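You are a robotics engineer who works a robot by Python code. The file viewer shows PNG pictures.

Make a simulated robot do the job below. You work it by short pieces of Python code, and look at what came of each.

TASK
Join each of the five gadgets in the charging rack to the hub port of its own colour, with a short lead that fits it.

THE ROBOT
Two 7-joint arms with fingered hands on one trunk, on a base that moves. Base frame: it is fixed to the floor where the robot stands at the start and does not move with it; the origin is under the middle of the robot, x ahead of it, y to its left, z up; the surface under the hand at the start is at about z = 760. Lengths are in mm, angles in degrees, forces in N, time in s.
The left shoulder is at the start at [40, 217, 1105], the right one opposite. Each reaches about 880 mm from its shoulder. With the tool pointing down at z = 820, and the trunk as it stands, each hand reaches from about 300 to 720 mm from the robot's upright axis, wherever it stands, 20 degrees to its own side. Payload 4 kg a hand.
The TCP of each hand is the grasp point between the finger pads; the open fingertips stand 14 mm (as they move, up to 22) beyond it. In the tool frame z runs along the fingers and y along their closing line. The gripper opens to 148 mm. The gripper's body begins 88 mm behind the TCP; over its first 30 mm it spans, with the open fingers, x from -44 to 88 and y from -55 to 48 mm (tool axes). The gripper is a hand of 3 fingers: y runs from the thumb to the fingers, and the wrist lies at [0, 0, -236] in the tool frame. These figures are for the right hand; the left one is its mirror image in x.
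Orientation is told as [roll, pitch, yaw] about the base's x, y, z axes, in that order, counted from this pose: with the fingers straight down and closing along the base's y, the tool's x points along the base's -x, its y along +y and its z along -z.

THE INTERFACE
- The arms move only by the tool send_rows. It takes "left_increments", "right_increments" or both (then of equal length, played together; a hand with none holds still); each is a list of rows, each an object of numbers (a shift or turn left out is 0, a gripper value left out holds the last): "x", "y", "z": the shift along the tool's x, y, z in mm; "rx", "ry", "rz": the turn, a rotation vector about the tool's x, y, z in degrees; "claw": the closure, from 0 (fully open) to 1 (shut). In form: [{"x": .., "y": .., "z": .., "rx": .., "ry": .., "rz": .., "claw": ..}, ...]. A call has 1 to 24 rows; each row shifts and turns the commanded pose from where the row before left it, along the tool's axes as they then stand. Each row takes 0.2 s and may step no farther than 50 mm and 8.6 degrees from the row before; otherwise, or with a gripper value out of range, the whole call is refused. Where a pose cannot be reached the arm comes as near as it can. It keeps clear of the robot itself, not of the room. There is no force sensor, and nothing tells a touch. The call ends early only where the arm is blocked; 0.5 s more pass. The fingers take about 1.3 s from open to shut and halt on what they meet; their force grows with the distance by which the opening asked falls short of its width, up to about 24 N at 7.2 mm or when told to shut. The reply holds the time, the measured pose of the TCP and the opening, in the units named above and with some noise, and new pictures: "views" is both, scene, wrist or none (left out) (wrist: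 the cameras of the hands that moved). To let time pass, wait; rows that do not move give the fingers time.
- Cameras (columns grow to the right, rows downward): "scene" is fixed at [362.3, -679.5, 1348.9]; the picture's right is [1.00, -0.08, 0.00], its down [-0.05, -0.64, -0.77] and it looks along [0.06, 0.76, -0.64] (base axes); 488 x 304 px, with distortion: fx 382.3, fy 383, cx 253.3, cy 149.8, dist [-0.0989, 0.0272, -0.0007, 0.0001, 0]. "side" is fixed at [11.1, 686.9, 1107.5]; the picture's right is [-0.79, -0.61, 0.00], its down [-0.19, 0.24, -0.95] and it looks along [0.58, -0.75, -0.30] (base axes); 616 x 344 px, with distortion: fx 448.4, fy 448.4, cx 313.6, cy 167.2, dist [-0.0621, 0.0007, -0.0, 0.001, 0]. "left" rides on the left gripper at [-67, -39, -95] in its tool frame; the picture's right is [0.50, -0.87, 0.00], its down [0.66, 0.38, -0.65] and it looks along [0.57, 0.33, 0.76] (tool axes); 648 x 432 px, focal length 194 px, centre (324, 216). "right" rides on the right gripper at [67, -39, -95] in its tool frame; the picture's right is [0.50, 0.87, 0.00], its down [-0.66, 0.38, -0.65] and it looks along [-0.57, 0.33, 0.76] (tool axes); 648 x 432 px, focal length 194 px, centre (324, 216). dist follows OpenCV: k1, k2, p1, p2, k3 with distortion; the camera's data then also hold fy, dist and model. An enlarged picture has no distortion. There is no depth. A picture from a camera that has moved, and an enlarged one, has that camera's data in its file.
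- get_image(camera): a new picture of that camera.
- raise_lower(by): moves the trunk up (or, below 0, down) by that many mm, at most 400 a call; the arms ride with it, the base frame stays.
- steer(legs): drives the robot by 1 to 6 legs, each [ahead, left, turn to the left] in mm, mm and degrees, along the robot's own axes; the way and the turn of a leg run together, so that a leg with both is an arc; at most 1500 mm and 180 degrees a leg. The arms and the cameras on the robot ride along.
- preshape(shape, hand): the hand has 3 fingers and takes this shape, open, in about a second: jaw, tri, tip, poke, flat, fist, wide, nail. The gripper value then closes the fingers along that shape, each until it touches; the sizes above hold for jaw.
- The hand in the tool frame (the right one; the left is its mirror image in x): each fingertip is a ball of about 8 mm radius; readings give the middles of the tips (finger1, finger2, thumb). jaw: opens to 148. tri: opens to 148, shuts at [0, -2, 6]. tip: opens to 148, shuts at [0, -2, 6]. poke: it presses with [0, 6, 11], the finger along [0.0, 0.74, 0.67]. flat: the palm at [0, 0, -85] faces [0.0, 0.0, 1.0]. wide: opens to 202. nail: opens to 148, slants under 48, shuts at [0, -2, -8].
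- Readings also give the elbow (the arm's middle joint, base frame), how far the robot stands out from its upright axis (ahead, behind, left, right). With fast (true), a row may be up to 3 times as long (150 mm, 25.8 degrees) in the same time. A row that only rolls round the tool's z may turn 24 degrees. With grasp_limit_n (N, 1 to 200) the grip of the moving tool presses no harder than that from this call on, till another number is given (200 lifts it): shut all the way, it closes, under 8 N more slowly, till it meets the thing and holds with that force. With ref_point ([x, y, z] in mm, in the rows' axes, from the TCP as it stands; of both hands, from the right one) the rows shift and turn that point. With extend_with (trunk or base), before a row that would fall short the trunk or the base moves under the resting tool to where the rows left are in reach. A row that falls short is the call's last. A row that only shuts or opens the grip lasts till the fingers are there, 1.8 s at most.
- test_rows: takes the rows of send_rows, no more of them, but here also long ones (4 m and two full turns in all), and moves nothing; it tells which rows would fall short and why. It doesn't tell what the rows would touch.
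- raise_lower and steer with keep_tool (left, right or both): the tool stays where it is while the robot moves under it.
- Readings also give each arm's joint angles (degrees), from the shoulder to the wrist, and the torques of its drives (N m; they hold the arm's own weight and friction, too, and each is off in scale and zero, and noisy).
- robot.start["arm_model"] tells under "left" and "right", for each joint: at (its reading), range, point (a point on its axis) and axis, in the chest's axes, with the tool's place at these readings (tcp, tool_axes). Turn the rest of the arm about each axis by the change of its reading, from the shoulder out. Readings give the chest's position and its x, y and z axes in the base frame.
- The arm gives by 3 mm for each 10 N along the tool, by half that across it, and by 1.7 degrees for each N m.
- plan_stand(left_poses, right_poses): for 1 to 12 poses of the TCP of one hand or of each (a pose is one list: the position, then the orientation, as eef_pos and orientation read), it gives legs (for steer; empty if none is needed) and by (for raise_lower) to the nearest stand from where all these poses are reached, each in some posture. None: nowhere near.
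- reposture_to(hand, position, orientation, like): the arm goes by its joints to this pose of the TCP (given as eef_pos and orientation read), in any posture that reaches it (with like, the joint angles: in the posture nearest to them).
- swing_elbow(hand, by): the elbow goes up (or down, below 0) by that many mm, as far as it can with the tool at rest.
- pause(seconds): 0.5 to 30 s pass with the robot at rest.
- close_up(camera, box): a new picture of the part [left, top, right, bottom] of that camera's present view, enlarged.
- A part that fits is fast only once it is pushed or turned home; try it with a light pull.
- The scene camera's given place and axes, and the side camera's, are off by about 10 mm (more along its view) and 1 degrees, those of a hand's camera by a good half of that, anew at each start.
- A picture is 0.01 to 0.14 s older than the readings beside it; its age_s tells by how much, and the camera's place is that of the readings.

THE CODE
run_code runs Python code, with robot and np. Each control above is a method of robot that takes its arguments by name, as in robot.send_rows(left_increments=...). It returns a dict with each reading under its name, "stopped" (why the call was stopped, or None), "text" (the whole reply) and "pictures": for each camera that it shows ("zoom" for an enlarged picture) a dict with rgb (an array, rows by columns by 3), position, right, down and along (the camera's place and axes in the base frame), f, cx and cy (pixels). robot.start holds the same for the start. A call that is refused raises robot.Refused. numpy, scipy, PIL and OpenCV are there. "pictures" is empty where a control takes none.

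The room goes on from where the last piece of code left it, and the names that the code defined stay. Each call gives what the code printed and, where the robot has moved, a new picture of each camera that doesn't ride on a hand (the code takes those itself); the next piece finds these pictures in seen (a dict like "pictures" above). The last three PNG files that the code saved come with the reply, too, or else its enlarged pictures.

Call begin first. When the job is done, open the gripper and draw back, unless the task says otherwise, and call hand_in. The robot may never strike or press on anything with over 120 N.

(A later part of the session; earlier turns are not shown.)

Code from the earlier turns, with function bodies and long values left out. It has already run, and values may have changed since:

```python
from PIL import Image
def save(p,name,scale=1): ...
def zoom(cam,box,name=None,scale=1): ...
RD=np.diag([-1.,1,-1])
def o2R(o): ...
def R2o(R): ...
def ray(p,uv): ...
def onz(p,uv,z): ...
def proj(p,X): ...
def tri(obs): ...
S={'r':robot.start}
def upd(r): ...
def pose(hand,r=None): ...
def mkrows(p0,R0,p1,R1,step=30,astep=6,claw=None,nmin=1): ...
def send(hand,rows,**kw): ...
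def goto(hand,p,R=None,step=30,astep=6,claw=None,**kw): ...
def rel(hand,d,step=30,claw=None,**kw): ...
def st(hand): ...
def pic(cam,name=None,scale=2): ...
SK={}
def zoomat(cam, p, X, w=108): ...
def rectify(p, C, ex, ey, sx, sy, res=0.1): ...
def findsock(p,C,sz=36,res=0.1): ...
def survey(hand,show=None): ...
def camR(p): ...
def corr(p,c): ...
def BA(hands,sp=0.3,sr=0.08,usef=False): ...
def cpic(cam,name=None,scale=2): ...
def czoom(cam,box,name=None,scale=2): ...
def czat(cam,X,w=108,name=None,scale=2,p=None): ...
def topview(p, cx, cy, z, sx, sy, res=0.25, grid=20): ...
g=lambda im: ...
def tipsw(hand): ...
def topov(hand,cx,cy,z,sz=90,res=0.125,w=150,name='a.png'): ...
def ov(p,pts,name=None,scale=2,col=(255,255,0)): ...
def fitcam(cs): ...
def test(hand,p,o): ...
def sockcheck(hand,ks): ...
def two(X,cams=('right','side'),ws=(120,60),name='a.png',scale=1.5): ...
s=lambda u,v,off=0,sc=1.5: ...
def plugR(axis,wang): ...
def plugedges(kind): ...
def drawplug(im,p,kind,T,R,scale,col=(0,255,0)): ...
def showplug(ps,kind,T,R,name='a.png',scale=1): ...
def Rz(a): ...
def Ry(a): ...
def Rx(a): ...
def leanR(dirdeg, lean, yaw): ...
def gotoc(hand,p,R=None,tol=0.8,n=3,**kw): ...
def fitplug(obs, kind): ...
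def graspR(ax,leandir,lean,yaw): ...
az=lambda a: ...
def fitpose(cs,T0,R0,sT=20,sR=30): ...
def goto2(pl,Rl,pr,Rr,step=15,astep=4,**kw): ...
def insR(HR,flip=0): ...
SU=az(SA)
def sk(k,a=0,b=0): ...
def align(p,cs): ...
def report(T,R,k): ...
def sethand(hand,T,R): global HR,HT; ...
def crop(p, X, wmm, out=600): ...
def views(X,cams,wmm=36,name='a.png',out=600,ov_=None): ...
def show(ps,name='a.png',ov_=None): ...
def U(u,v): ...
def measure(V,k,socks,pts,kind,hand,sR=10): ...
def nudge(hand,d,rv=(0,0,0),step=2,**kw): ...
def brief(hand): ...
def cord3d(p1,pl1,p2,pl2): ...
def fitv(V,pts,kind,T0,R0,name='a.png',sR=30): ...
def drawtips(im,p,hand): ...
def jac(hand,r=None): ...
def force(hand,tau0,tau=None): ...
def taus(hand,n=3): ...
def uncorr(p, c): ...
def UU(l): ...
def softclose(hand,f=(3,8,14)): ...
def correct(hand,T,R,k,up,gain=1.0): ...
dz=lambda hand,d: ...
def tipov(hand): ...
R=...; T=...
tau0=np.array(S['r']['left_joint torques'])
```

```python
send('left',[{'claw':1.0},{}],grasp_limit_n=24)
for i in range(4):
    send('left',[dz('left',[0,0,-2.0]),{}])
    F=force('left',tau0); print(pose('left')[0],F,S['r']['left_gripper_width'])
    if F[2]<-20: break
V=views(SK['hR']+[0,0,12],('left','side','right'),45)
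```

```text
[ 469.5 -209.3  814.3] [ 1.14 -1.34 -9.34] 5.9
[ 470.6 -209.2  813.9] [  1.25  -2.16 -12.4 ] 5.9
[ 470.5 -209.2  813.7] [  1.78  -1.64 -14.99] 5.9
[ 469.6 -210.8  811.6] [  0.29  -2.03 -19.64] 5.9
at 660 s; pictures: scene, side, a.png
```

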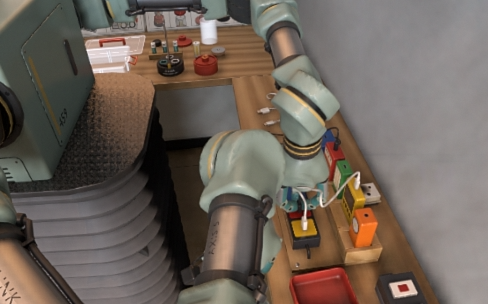

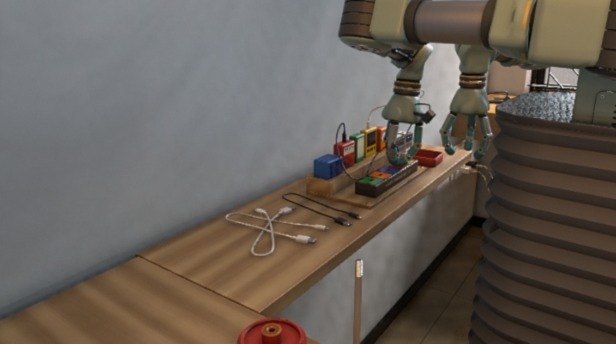

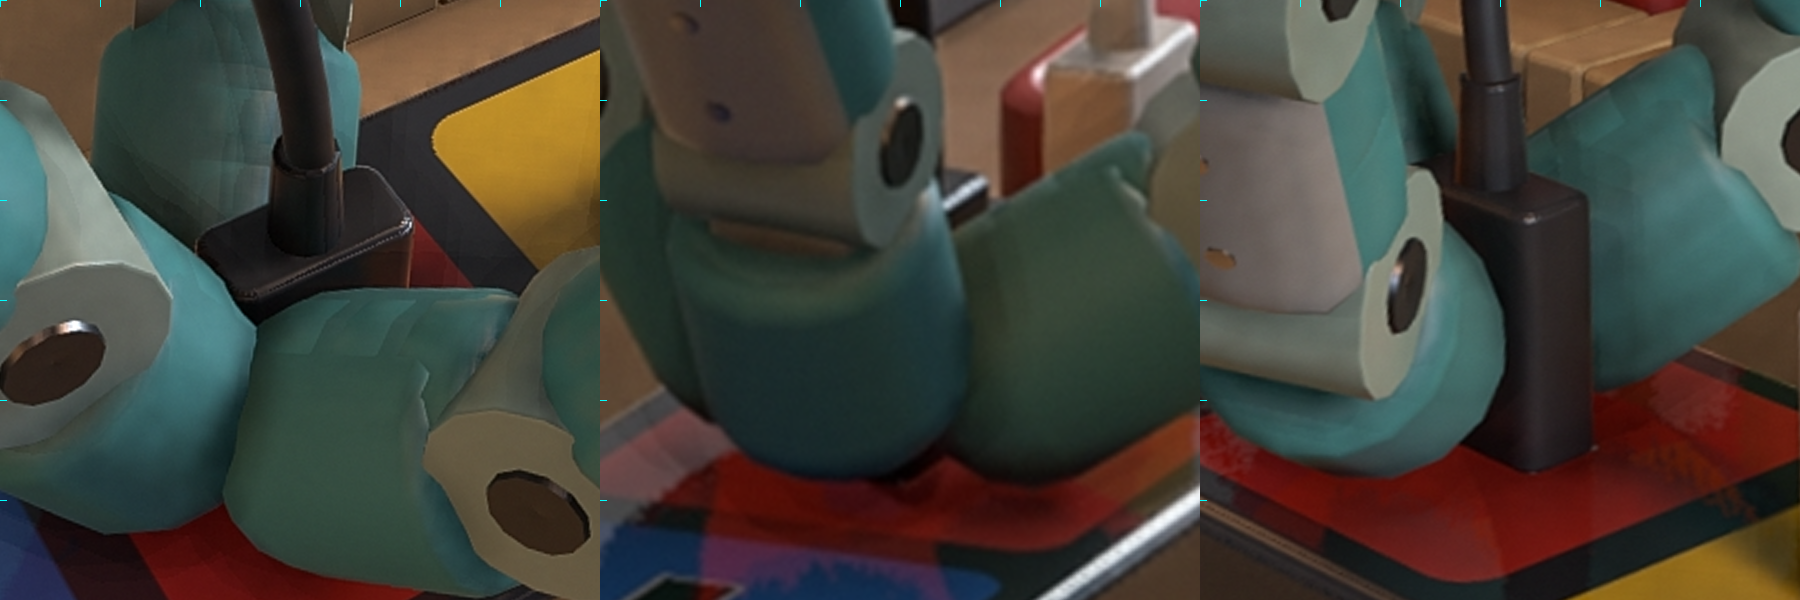

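```python
def unload(hand,tau0,n=8):
    for i in range(n):
        F=force(hand,tau0)
        if F[2]>-3: break
        send(hand,[dz(hand,[0,0,min(2.5,max(1.2,-F[2]/2.2))]),{}])
    print('unloaded',pose(hand)[0],force(hand,tau0))
unload('left',tau0)
send('left',[{'claw':0.85},{'claw':0.75},{'claw':0.7},{}]); upd(robot.pause(seconds=0.5))
V=views(SK['hR']+[0,-10,15],('left','side','right'),70)
V2=views([490,-200,860],('left','side','right'),220,name='b.png')
```

```text
unloaded [ 469.8 -209.7  812.9] [-0.87  0.79  0.33]
at 666 s; pictures: scene, side, a.png, b.png
```

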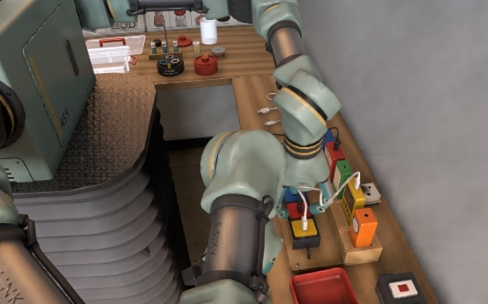

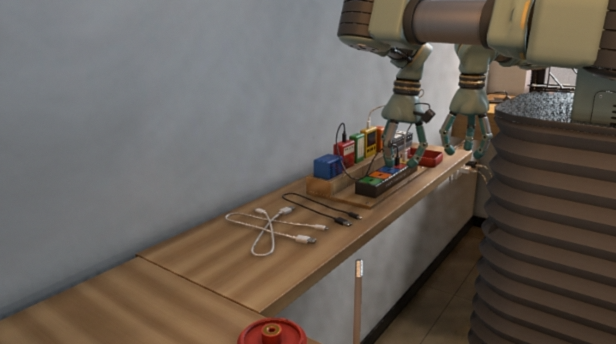

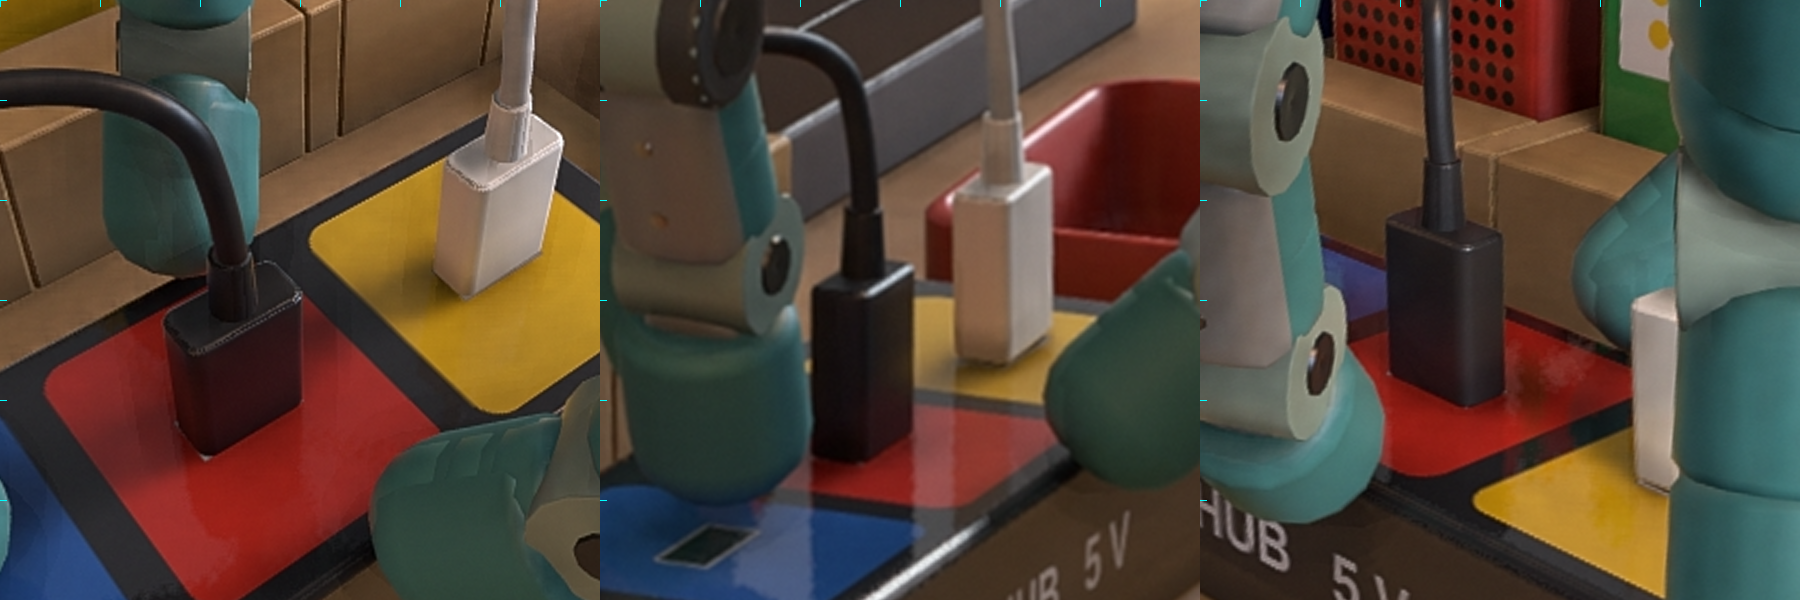

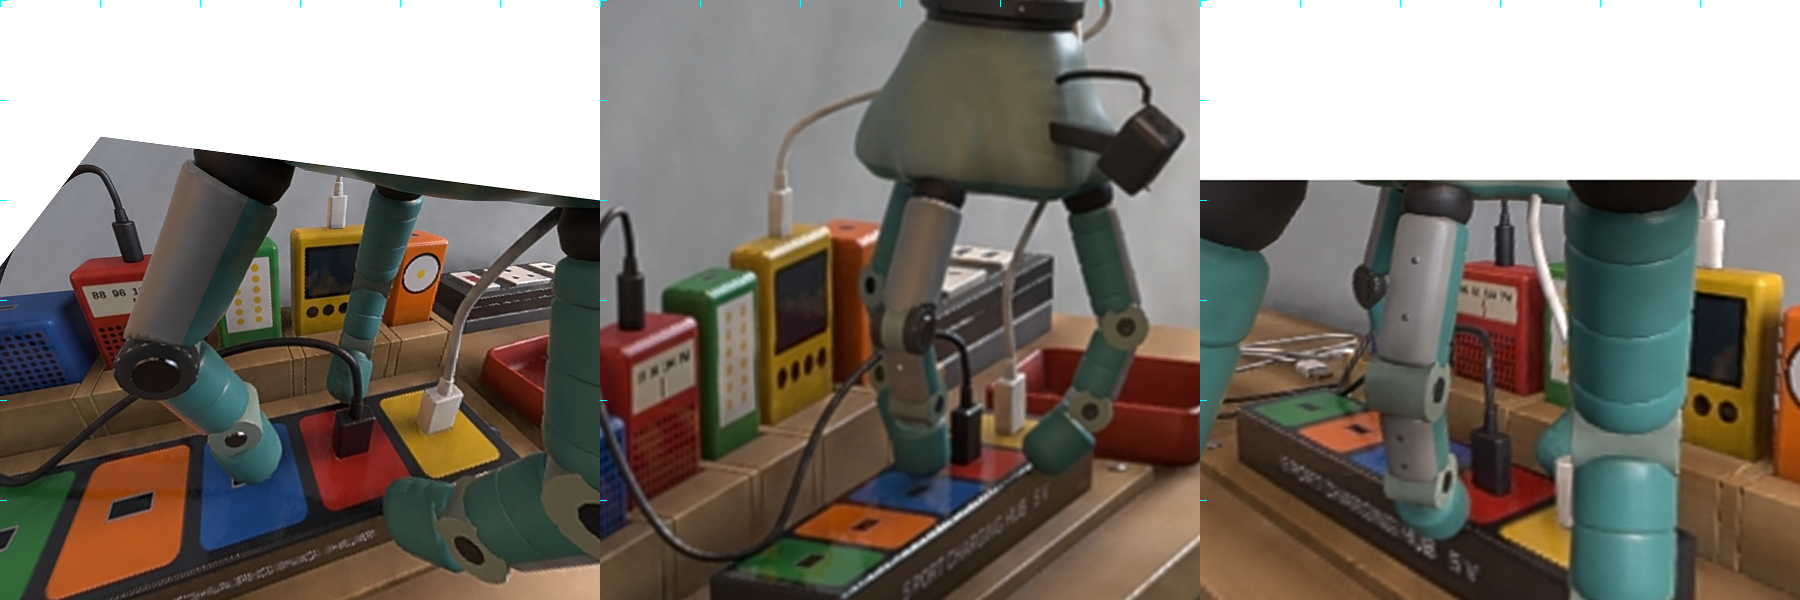

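```python
rel('left',[0,3,40],step=8)
a=crop(czat('side',[490,-200,870],160),[490,-200,870],240)
rel('left',[0,8,50],step=10)
b=crop(czat('side',[490,-200,870],160),[490,-200,870],240)
c=crop(cpic('right'),[490,-200,870],240)
show([a,b,c])
```

```text
at 669 s; pictures: scene, side, a.png
```

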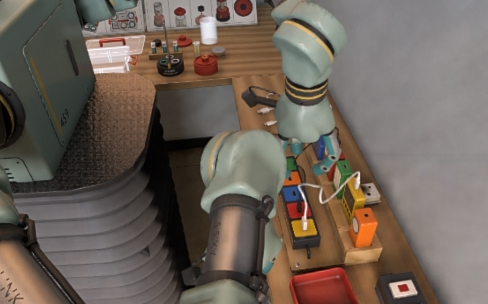

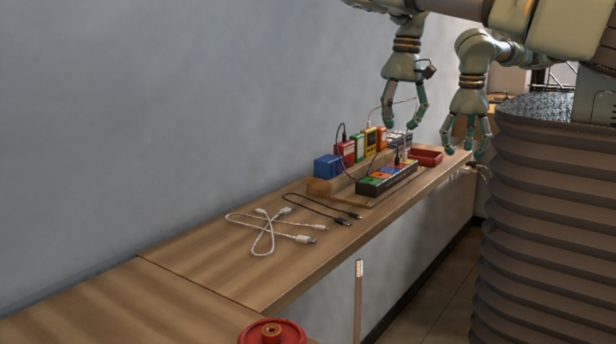

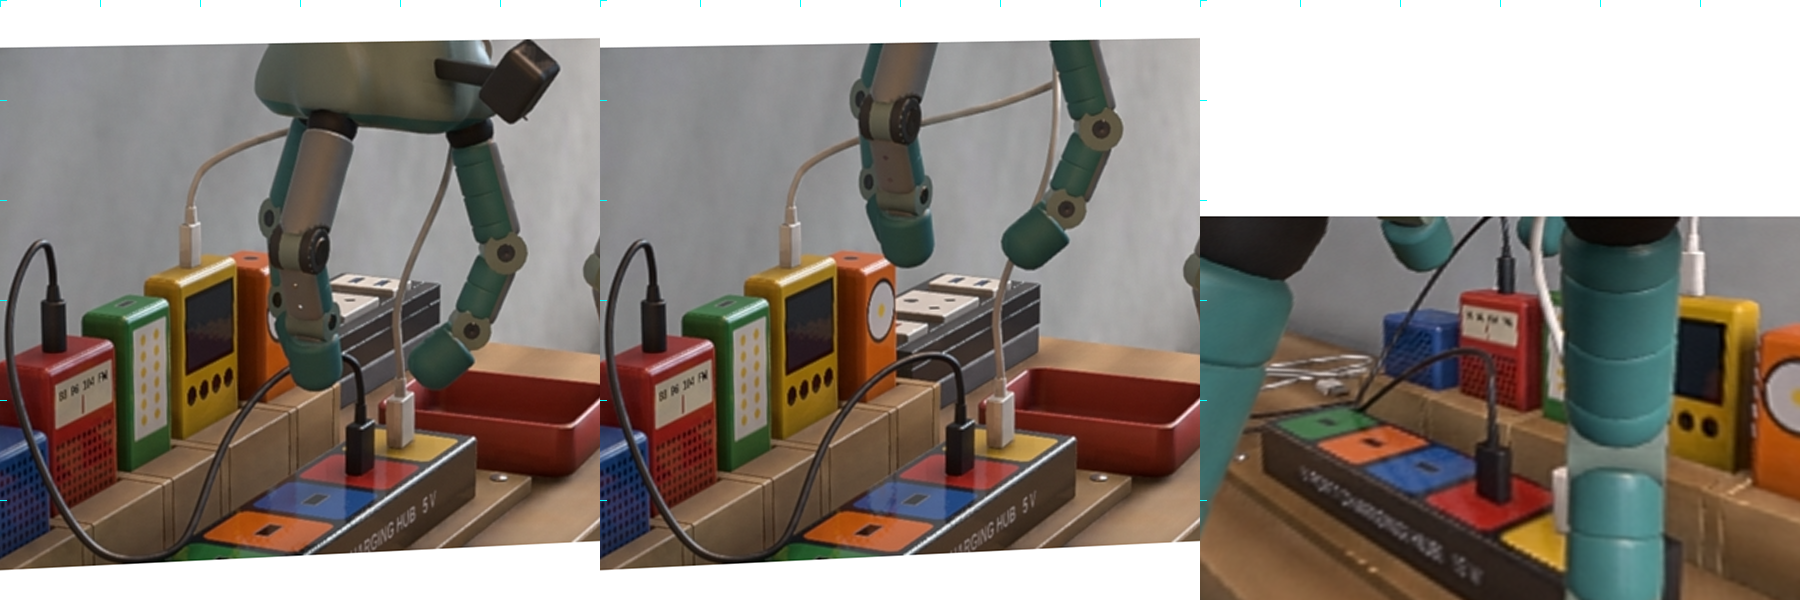

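```python
goto('left',[480,-170,985],Rz(170)@RD,step=15,claw=0.3)
goto('right',[345,-275,800],Rz(-5)@RD,step=15,claw=0.55)
V=views((SK['hR']+SK['hY'])/2+[0,0,10],('right','side'),70,out=900)
V2=views([505,-140,840],('left','side'),200,name='b.png')
```

```text
at 673 s; pictures: scene, side, a.png, b.png
```

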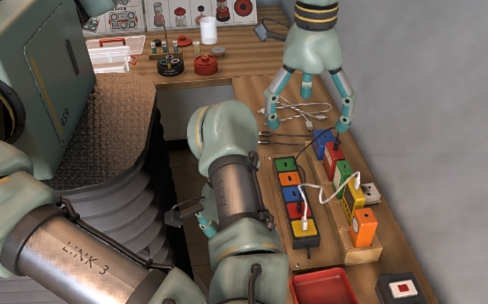

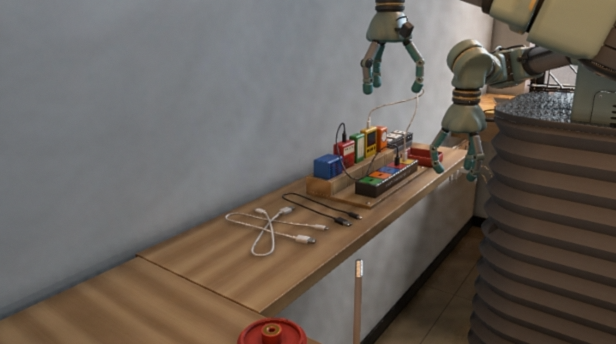

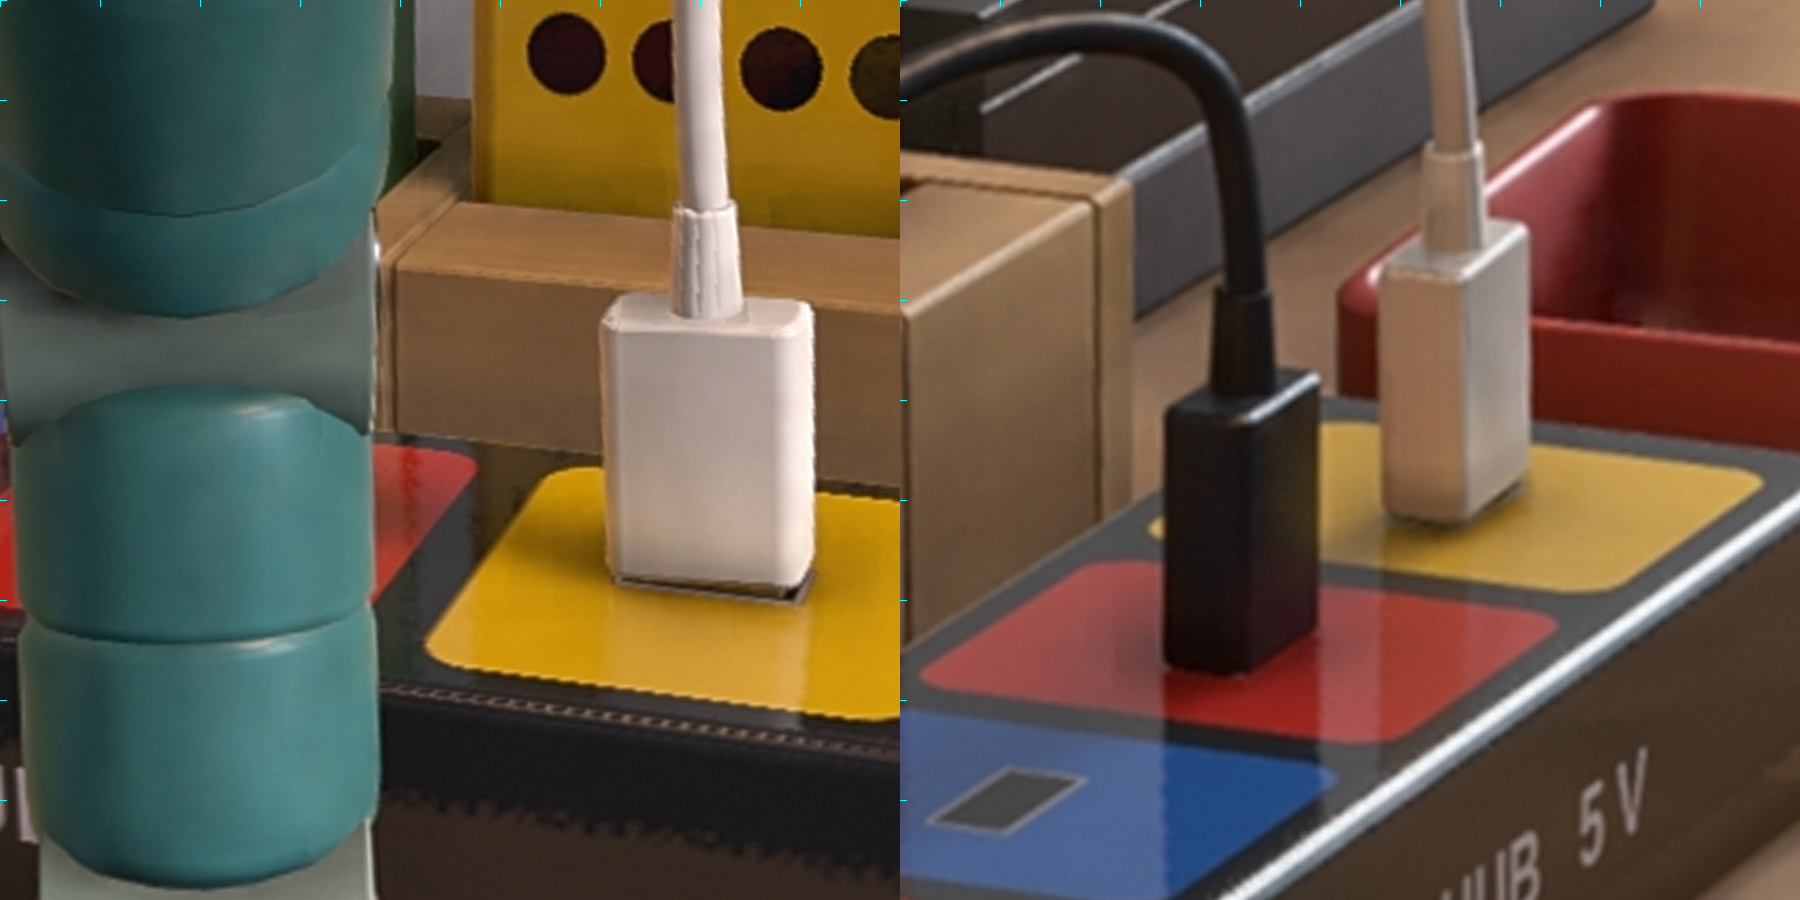

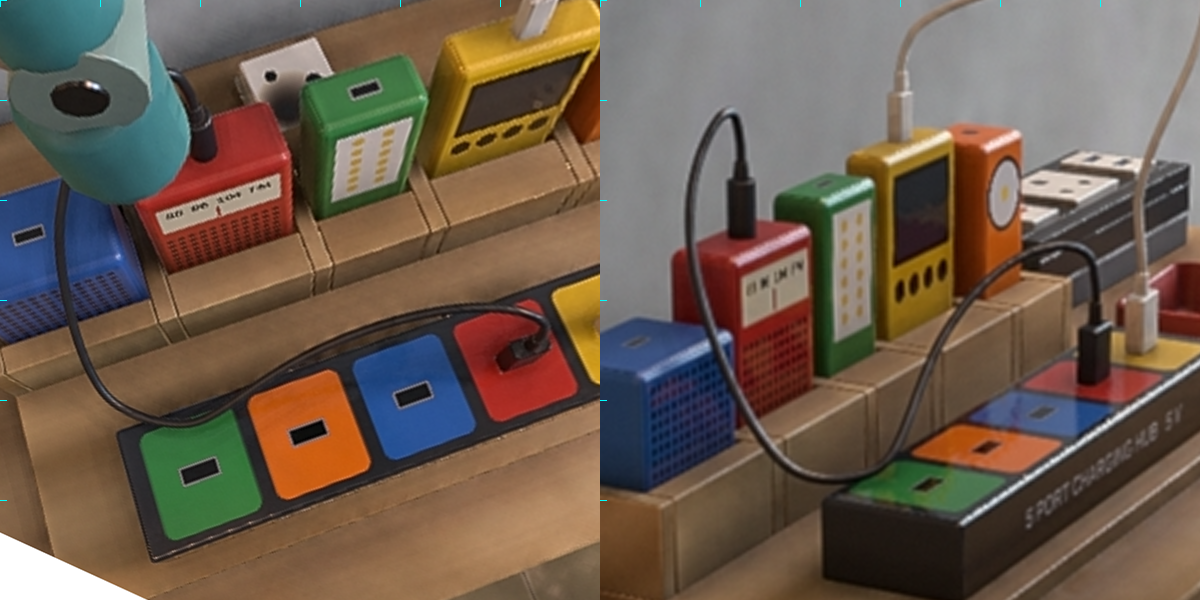

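```python
goto('left',[480,-20,1010],Rz(150)@RD,step=25)
goto('right',[360,-300,900],Rz(0)@RD,step=20)
upd(robot.preshape(shape='poke',hand='right'))
print(S['r']['right_fingertips'],S['r']['right_joint angles'],S['r']['right_gripper_width'])
V=views([360,-300,950],('side','right','scene'),260,ov_=tipov('right'))
```

```text
[[15.1, 8.3, -29.5], [-14.7, 8.9, -28.9], [0.3, 5.6, 5.0]] [82.6, 38.0, -73.7, 133.1, -132.9, 128.8, 138.4] 0.2
at 678 s; pictures: scene, side, a.png
```

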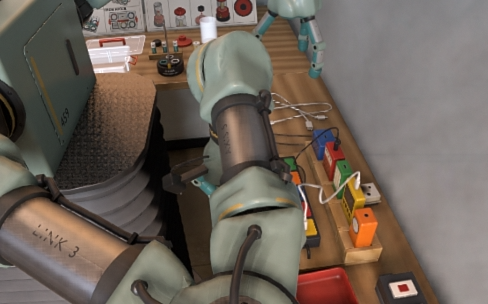

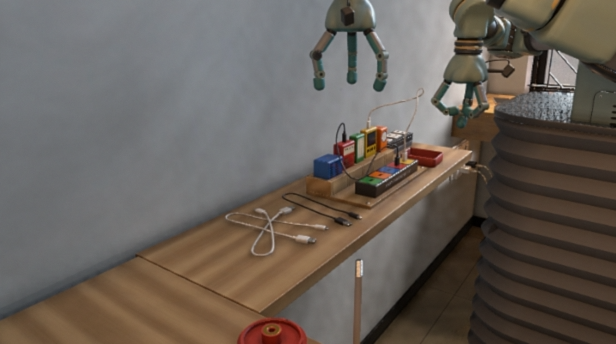

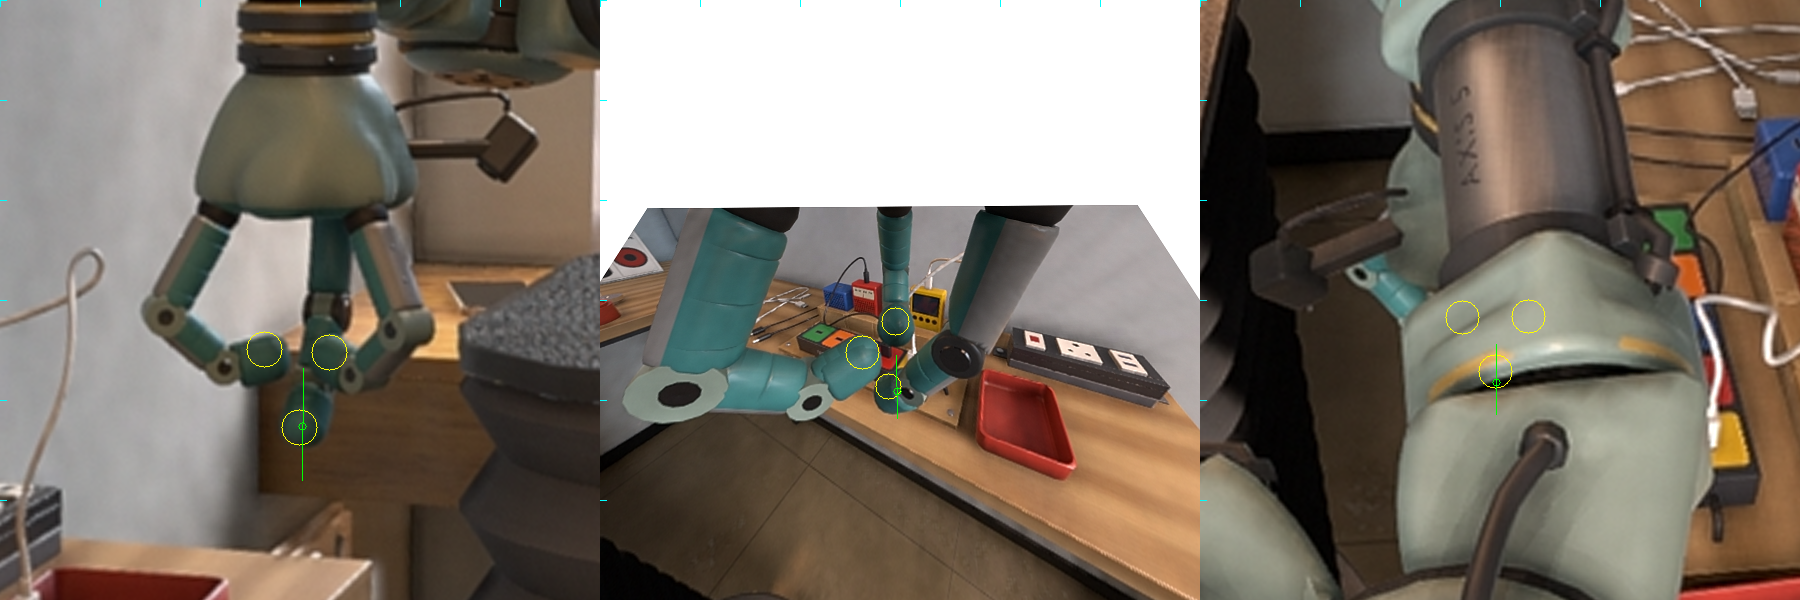

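```python
upd(robot.preshape(shape='tip',hand='right'))
send('right',[{'claw':0.35}],grasp_limit_n=60); upd(robot.pause(seconds=0.5))
f2=np.array(S['r']['right_fingertips'][1]); print(S['r']['right_fingertips'])
Rg=leanR(195,15,-15); tgt=SK['hY']-11*SU+[0,0,40]
pg=tgt-Rg@f2; print(pg)
print(test('right',pg+[0,0,-20],Rg)['text'])
goto('right',pg+[-35,-10,15],Rg,step=15)
gotoc('right',pg,Rg,step=6)
print(tipsw('right'),S['r']['right_joint angles'])
V=views(SK['hY']+[0,-5,25],('right','side'),70,ov_=tipov('right'))
V2=views([470,-270,880],('right','side'),220,name='b.png')
```

```text
[[48.0, 27.9, 5.9], [-48.4, 27.7, 6.0], [-0.1, -56.1, 6.0]]
[ 420.5  -284.31  827.7 ]
every row is in reach
right fingertips at the last pose, as now bent (base frame): [[384.0, -245.0, 795.0], [474.0, -270.0, 816.0], [409.0, -339.0, 795.0]]
[[ 384.07 -243.76  814.91]
 [ 474.21 -270.14  836.64]
 [ 408.42 -337.44  814.33]] [70.5, 38.8, -76.8, 131.8, -156.1, 118.6, 153.3]
at 686 s; pictures: scene, side, a.png, b.png
```

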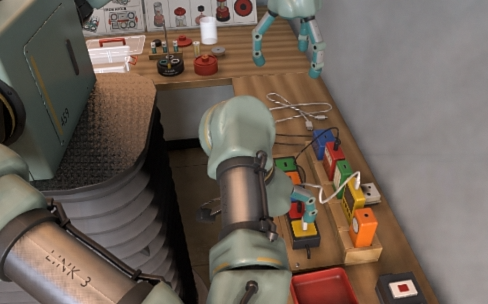

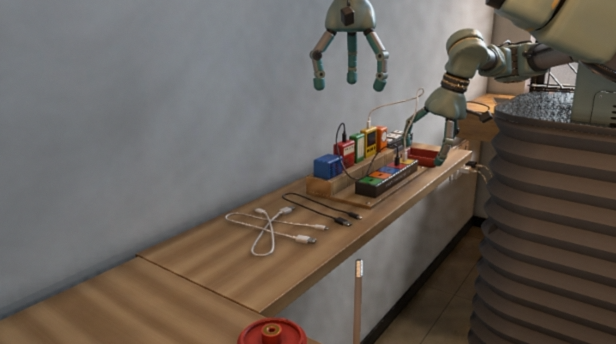

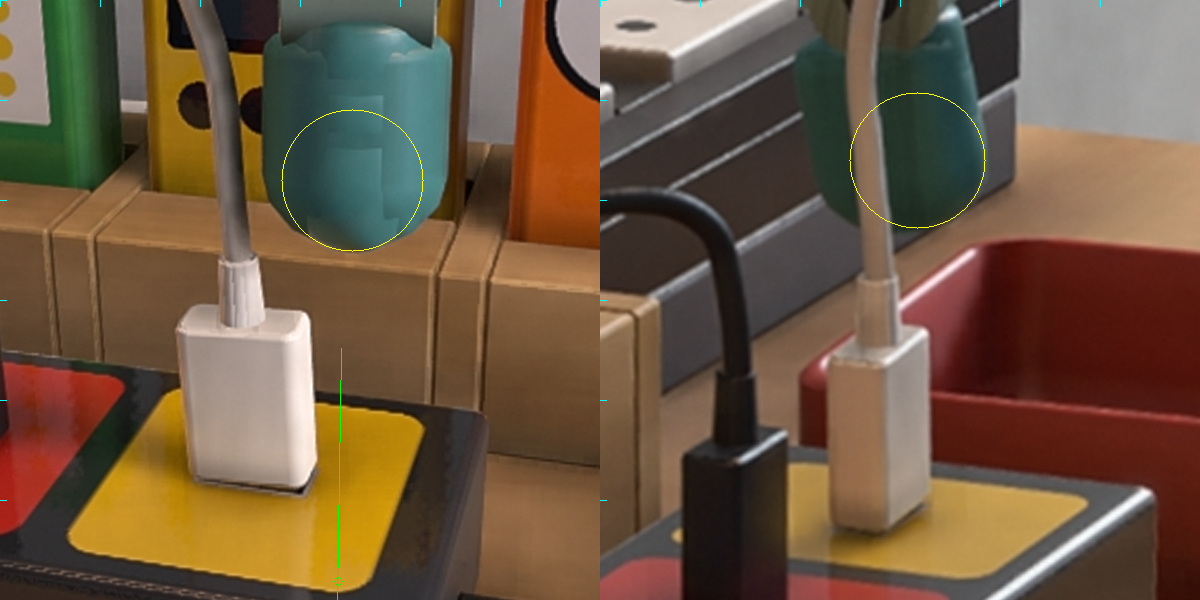

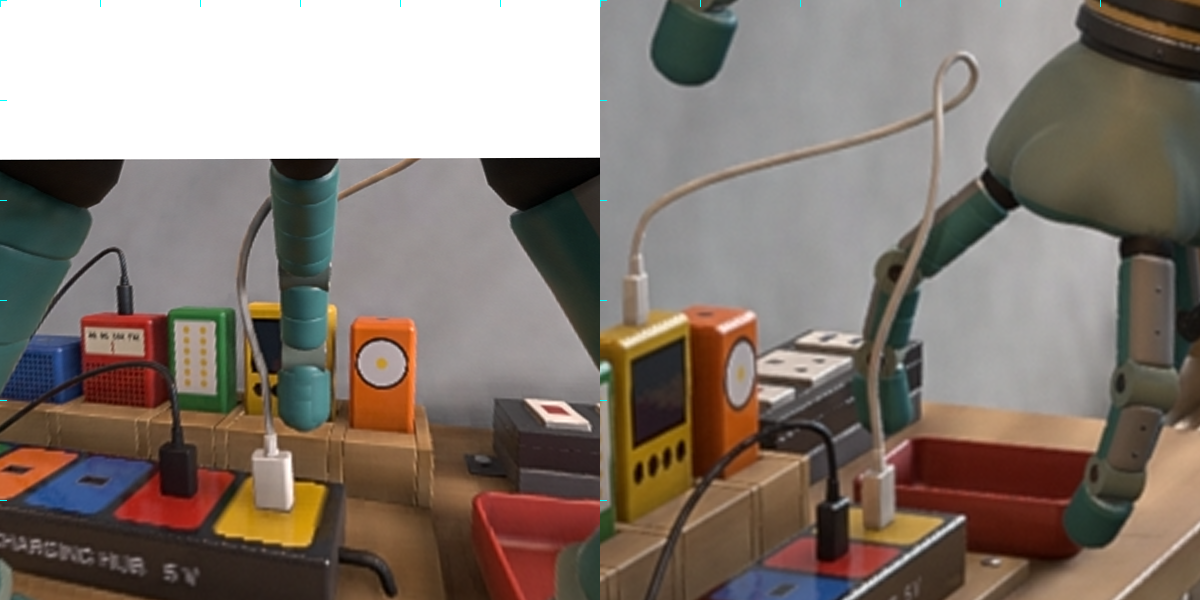

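```python
send('right',[dz('right',[-1,2.3,-4]),dz('right',[0,0,-3]),{}])
tau0=np.array(S['r']['right_joint torques'])
for i in range(6):
    send('right',[dz('right',[0,0,-2.0]),{}])
    F=force('right',tau0); print(tipsw('right')[1],F,S['r']['right_fingertips'][1])
    if F[2]<-9: break
V=views(SK['hY']+[0,-3,15],('right','side'),50)
```

```text
[ 472.92 -268.55  826.89] [ 0.38  0.29 -0.96] [-48.4, 27.7, 6.0]
[ 473.43 -268.51  826.85] [-0.53  0.08 -1.39] [-49.0, 27.7, 5.9]
[ 475.29 -268.11  824.97] [-0.68 -0.04 -3.61] [-49.2, 28.3, 6.5]
[ 474.06 -267.73  826.88] [-0.64  0.47 -6.92] [-49.3, 27.6, 4.5]
[ 475.18 -267.93  823.85] [-0.41  1.01 -9.86] [-49.8, 28.0, 6.0]
at 690 s; pictures: scene, side, a.png
```

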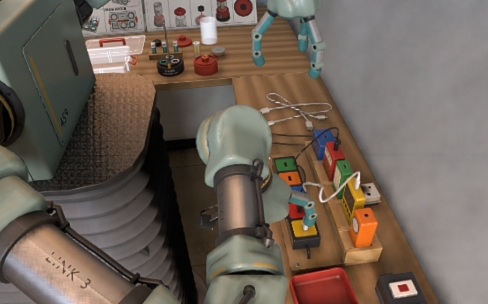

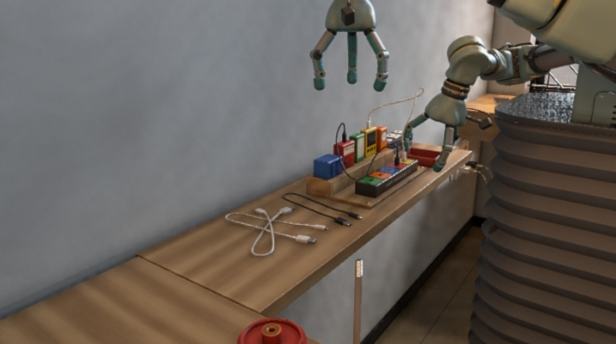

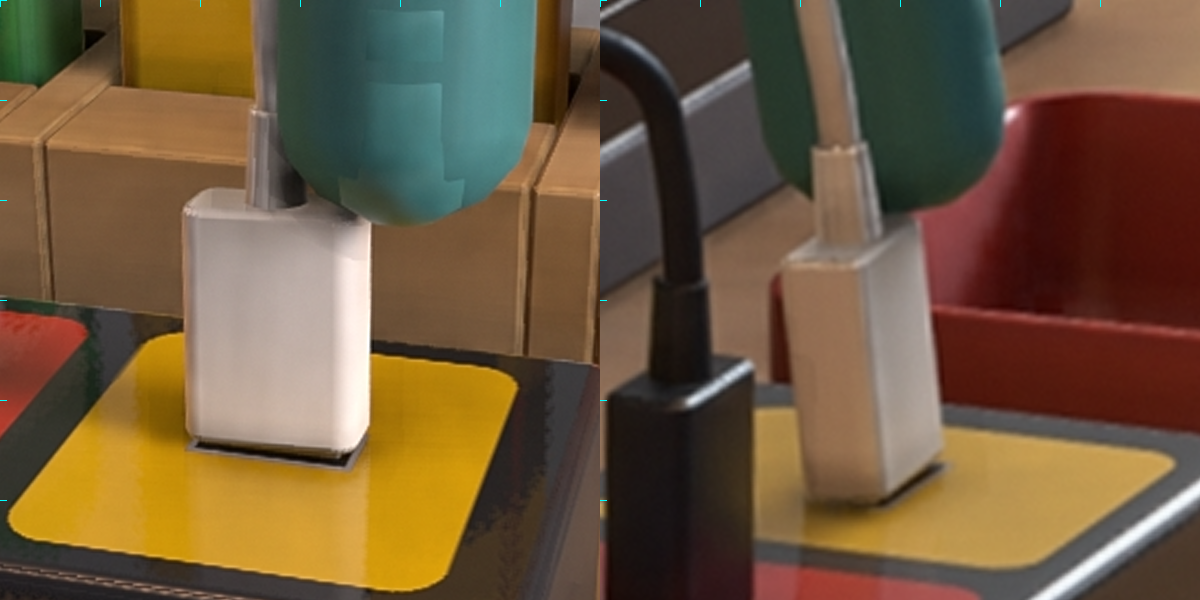

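```python
send('right',[dz('right',[-1.2,0,0]),dz('right',[-1.2,0,-0.5]),{}]); print(tipsw('right')[1],force('right',tau0))
for i in range(3):
    send('right',[dz('right',[-0.6,0,-2.0]),{}])
    F=force('right',tau0); print(tipsw('right')[1],F,S['r']['right_fingertips'][1])
    if F[2]<-17: break
V=views(SK['hY']+[0,-3,15],('right','side'),50)
```

```text
[ 474.31 -268.04  825.63] [ -2.83   1.35 -10.27]
[ 474.32 -267.84  824.67] [ -3.55   1.96 -12.07] [-50.0, 28.6, 6.2]
[ 474.02 -268.82  824.46] [ -4.1    3.53 -15.63] [-50.0, 28.6, 6.2]
[ 474.14 -268.    824.5 ] [ -4.6    2.18 -16.44] [-50.8, 28.8, 5.2]
at 693 s; pictures: scene, side, a.png
```

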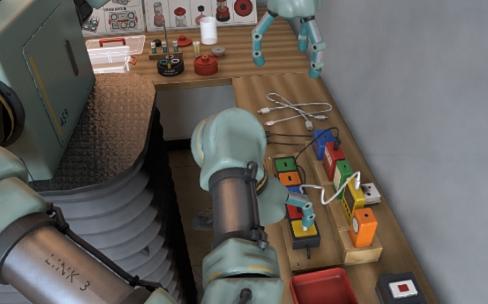

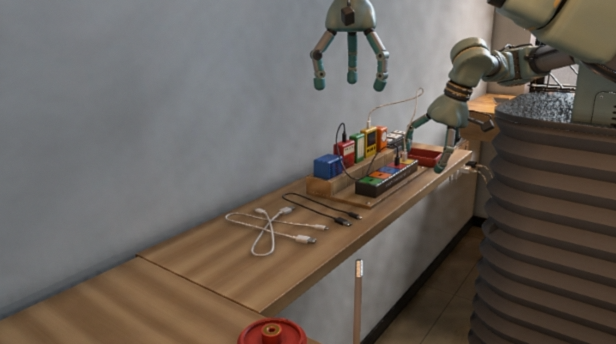

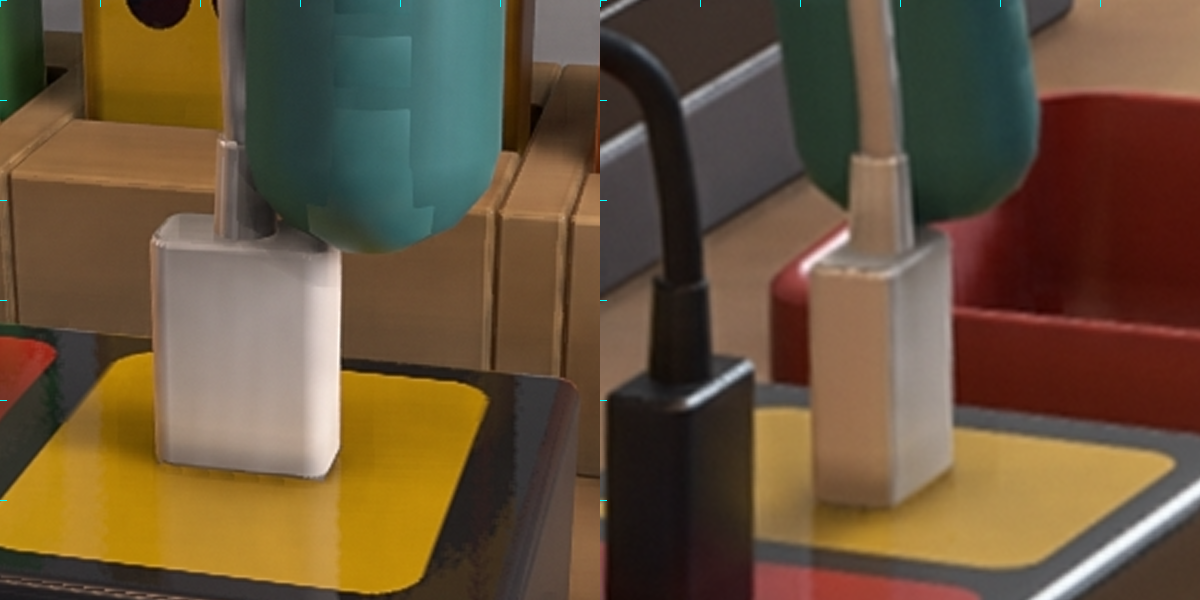

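```python
send('right',[dz('right',[0.7,-0.2,2.0])]*6+[dz('right',[0,-1,4.0])]*3+[{}])
V=views(SK['hY']+[0,-3,15],('right','side'),50)
rel('right',[-45,-15,25],step=10)
```

```text
at 697 s; pictures: scene, side, a.png
```

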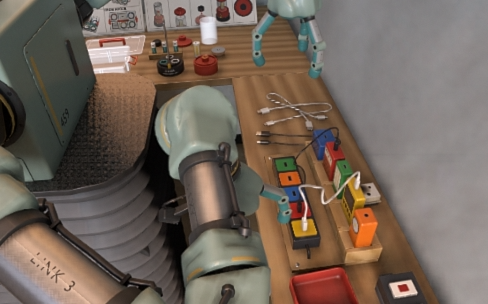

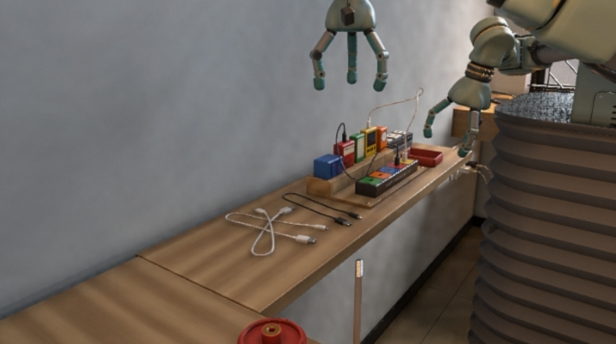

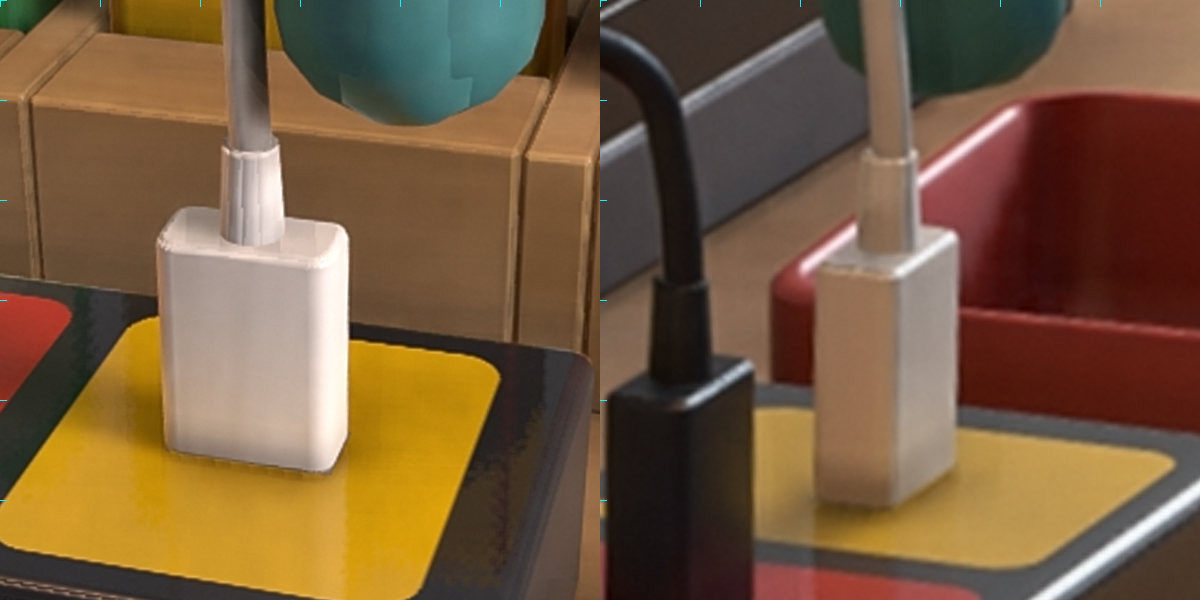

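```python
goto('right',[365,-330,920],Rz(0)@RD,step=15)
goto('right',[380,-370,1050],Rz(10)@RD,step=25)
goto('left',[470,100,980],Rz(60)@RD,astep=8)
goto('left',[540,170,910],Rz(-60)@RD,astep=8,claw=0.0)
upd(robot.pause(seconds=0.6))
p=cpic('left')
im=topview(p,515,150,765,270,280,0.3,20); Image.fromarray(im).save('b.png')
V=views([520,160,765],('left','side'),220,out=850)
```

```text
at 708 s; pictures: scene, side, b.png, a.png
```

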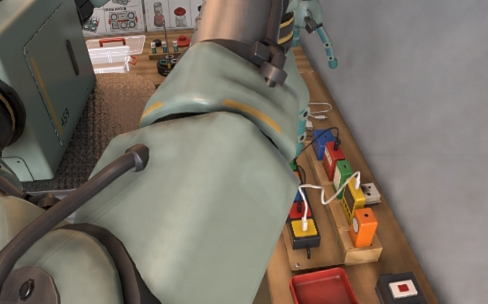

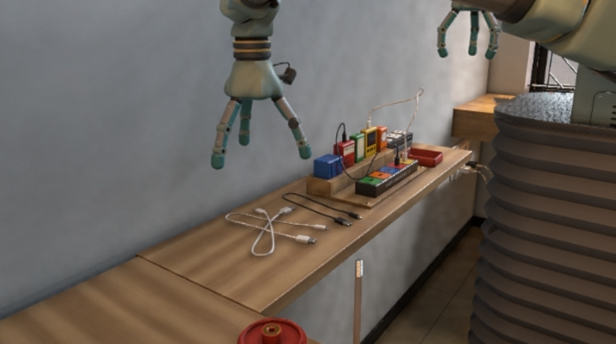

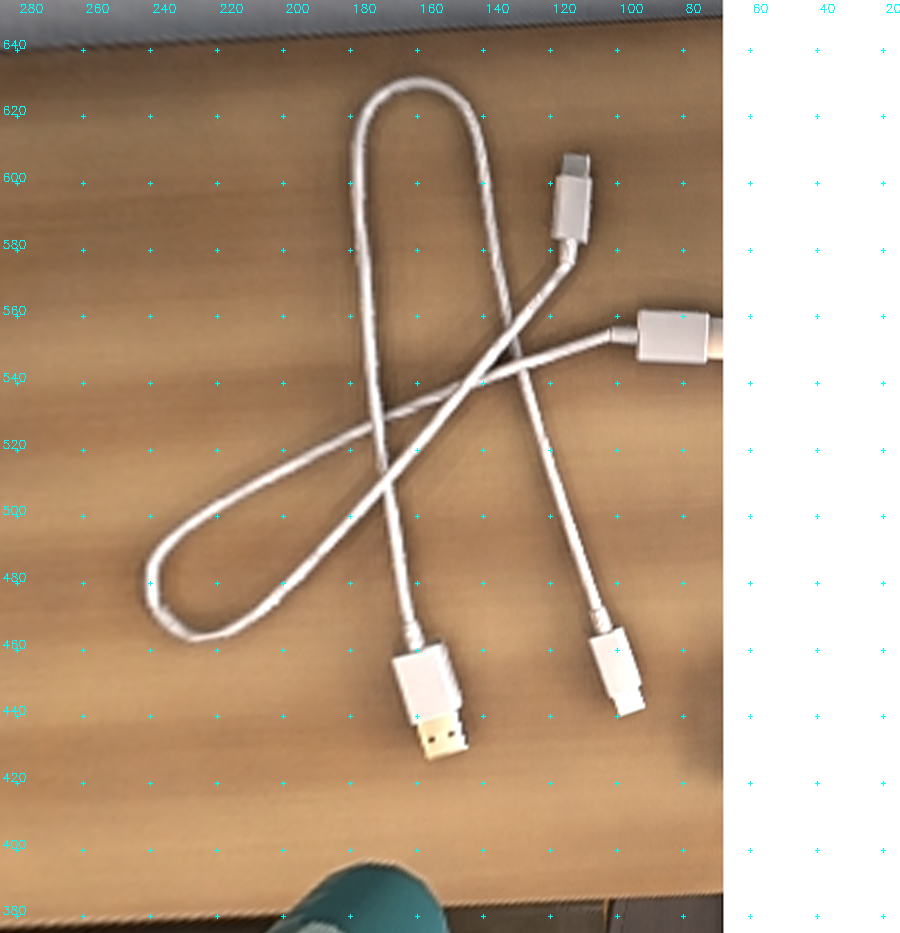

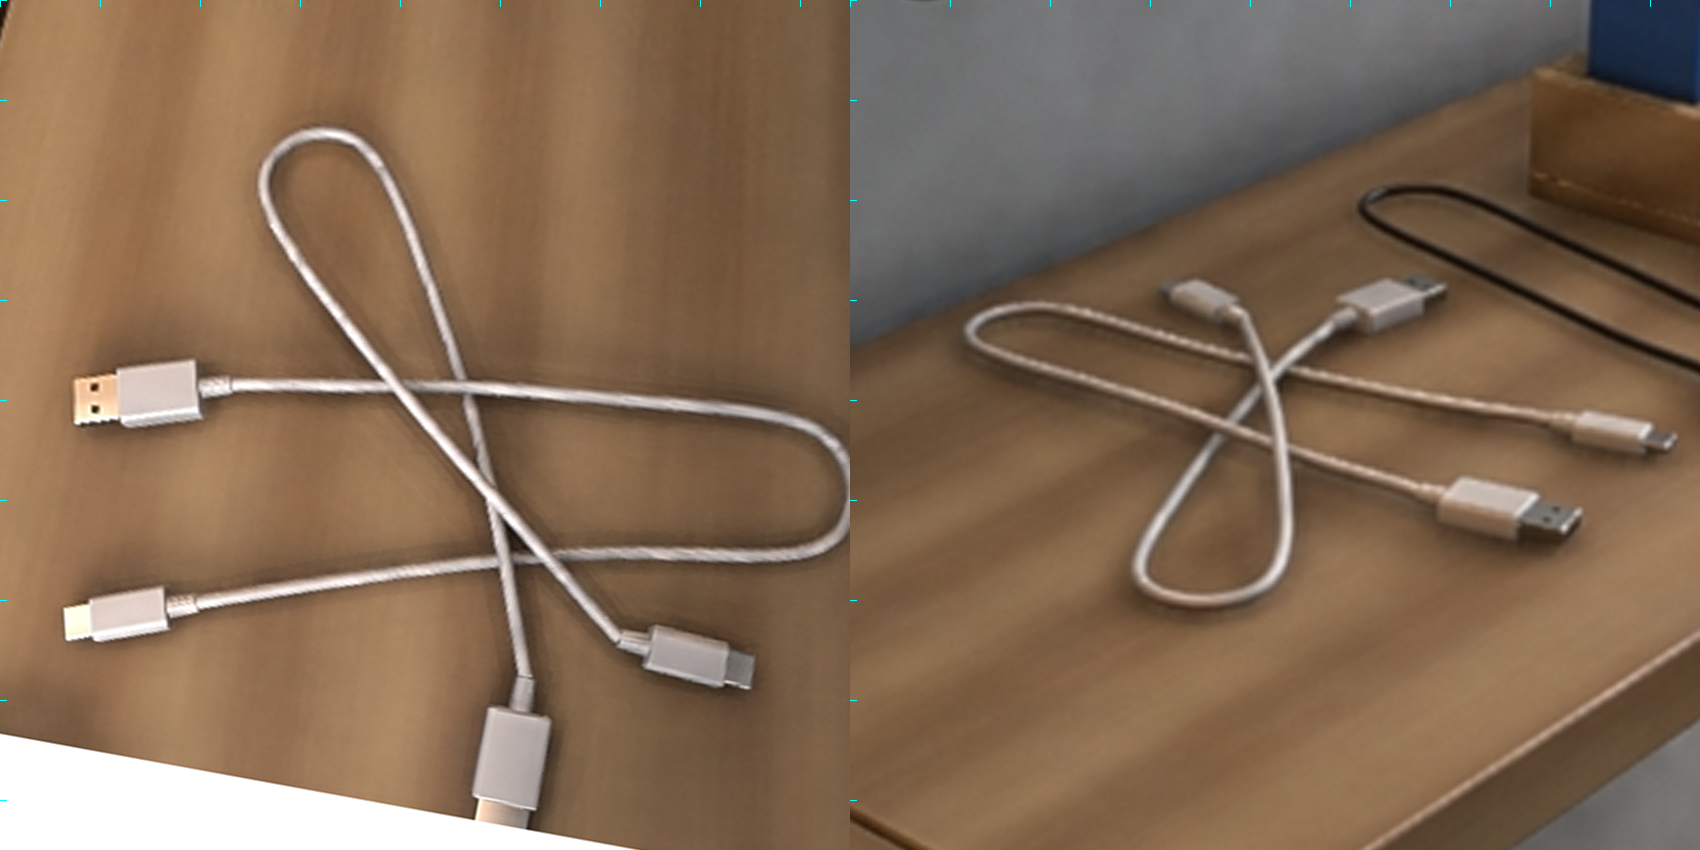

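```python
goto('left',[470,160,880],Rz(-45)@RD)
upd(robot.preshape(shape='nail',hand='left'))
send('left',[{'claw':0.81}],grasp_limit_n=5)
gotoc('left',np.array([450.5,153.5,790.]),Rz(-45)@RD,step=15)
topov('left',450,156,769)
print(pose('left')[0],tipsw('left'))
```

```text
[450.7 153.5 789.3] [[471.83 148.07 797.23]
 [445.1  174.51 797.87]
 [434.5  137.6  797.7 ]]
at 716 s; pictures: scene, side, a.png
```

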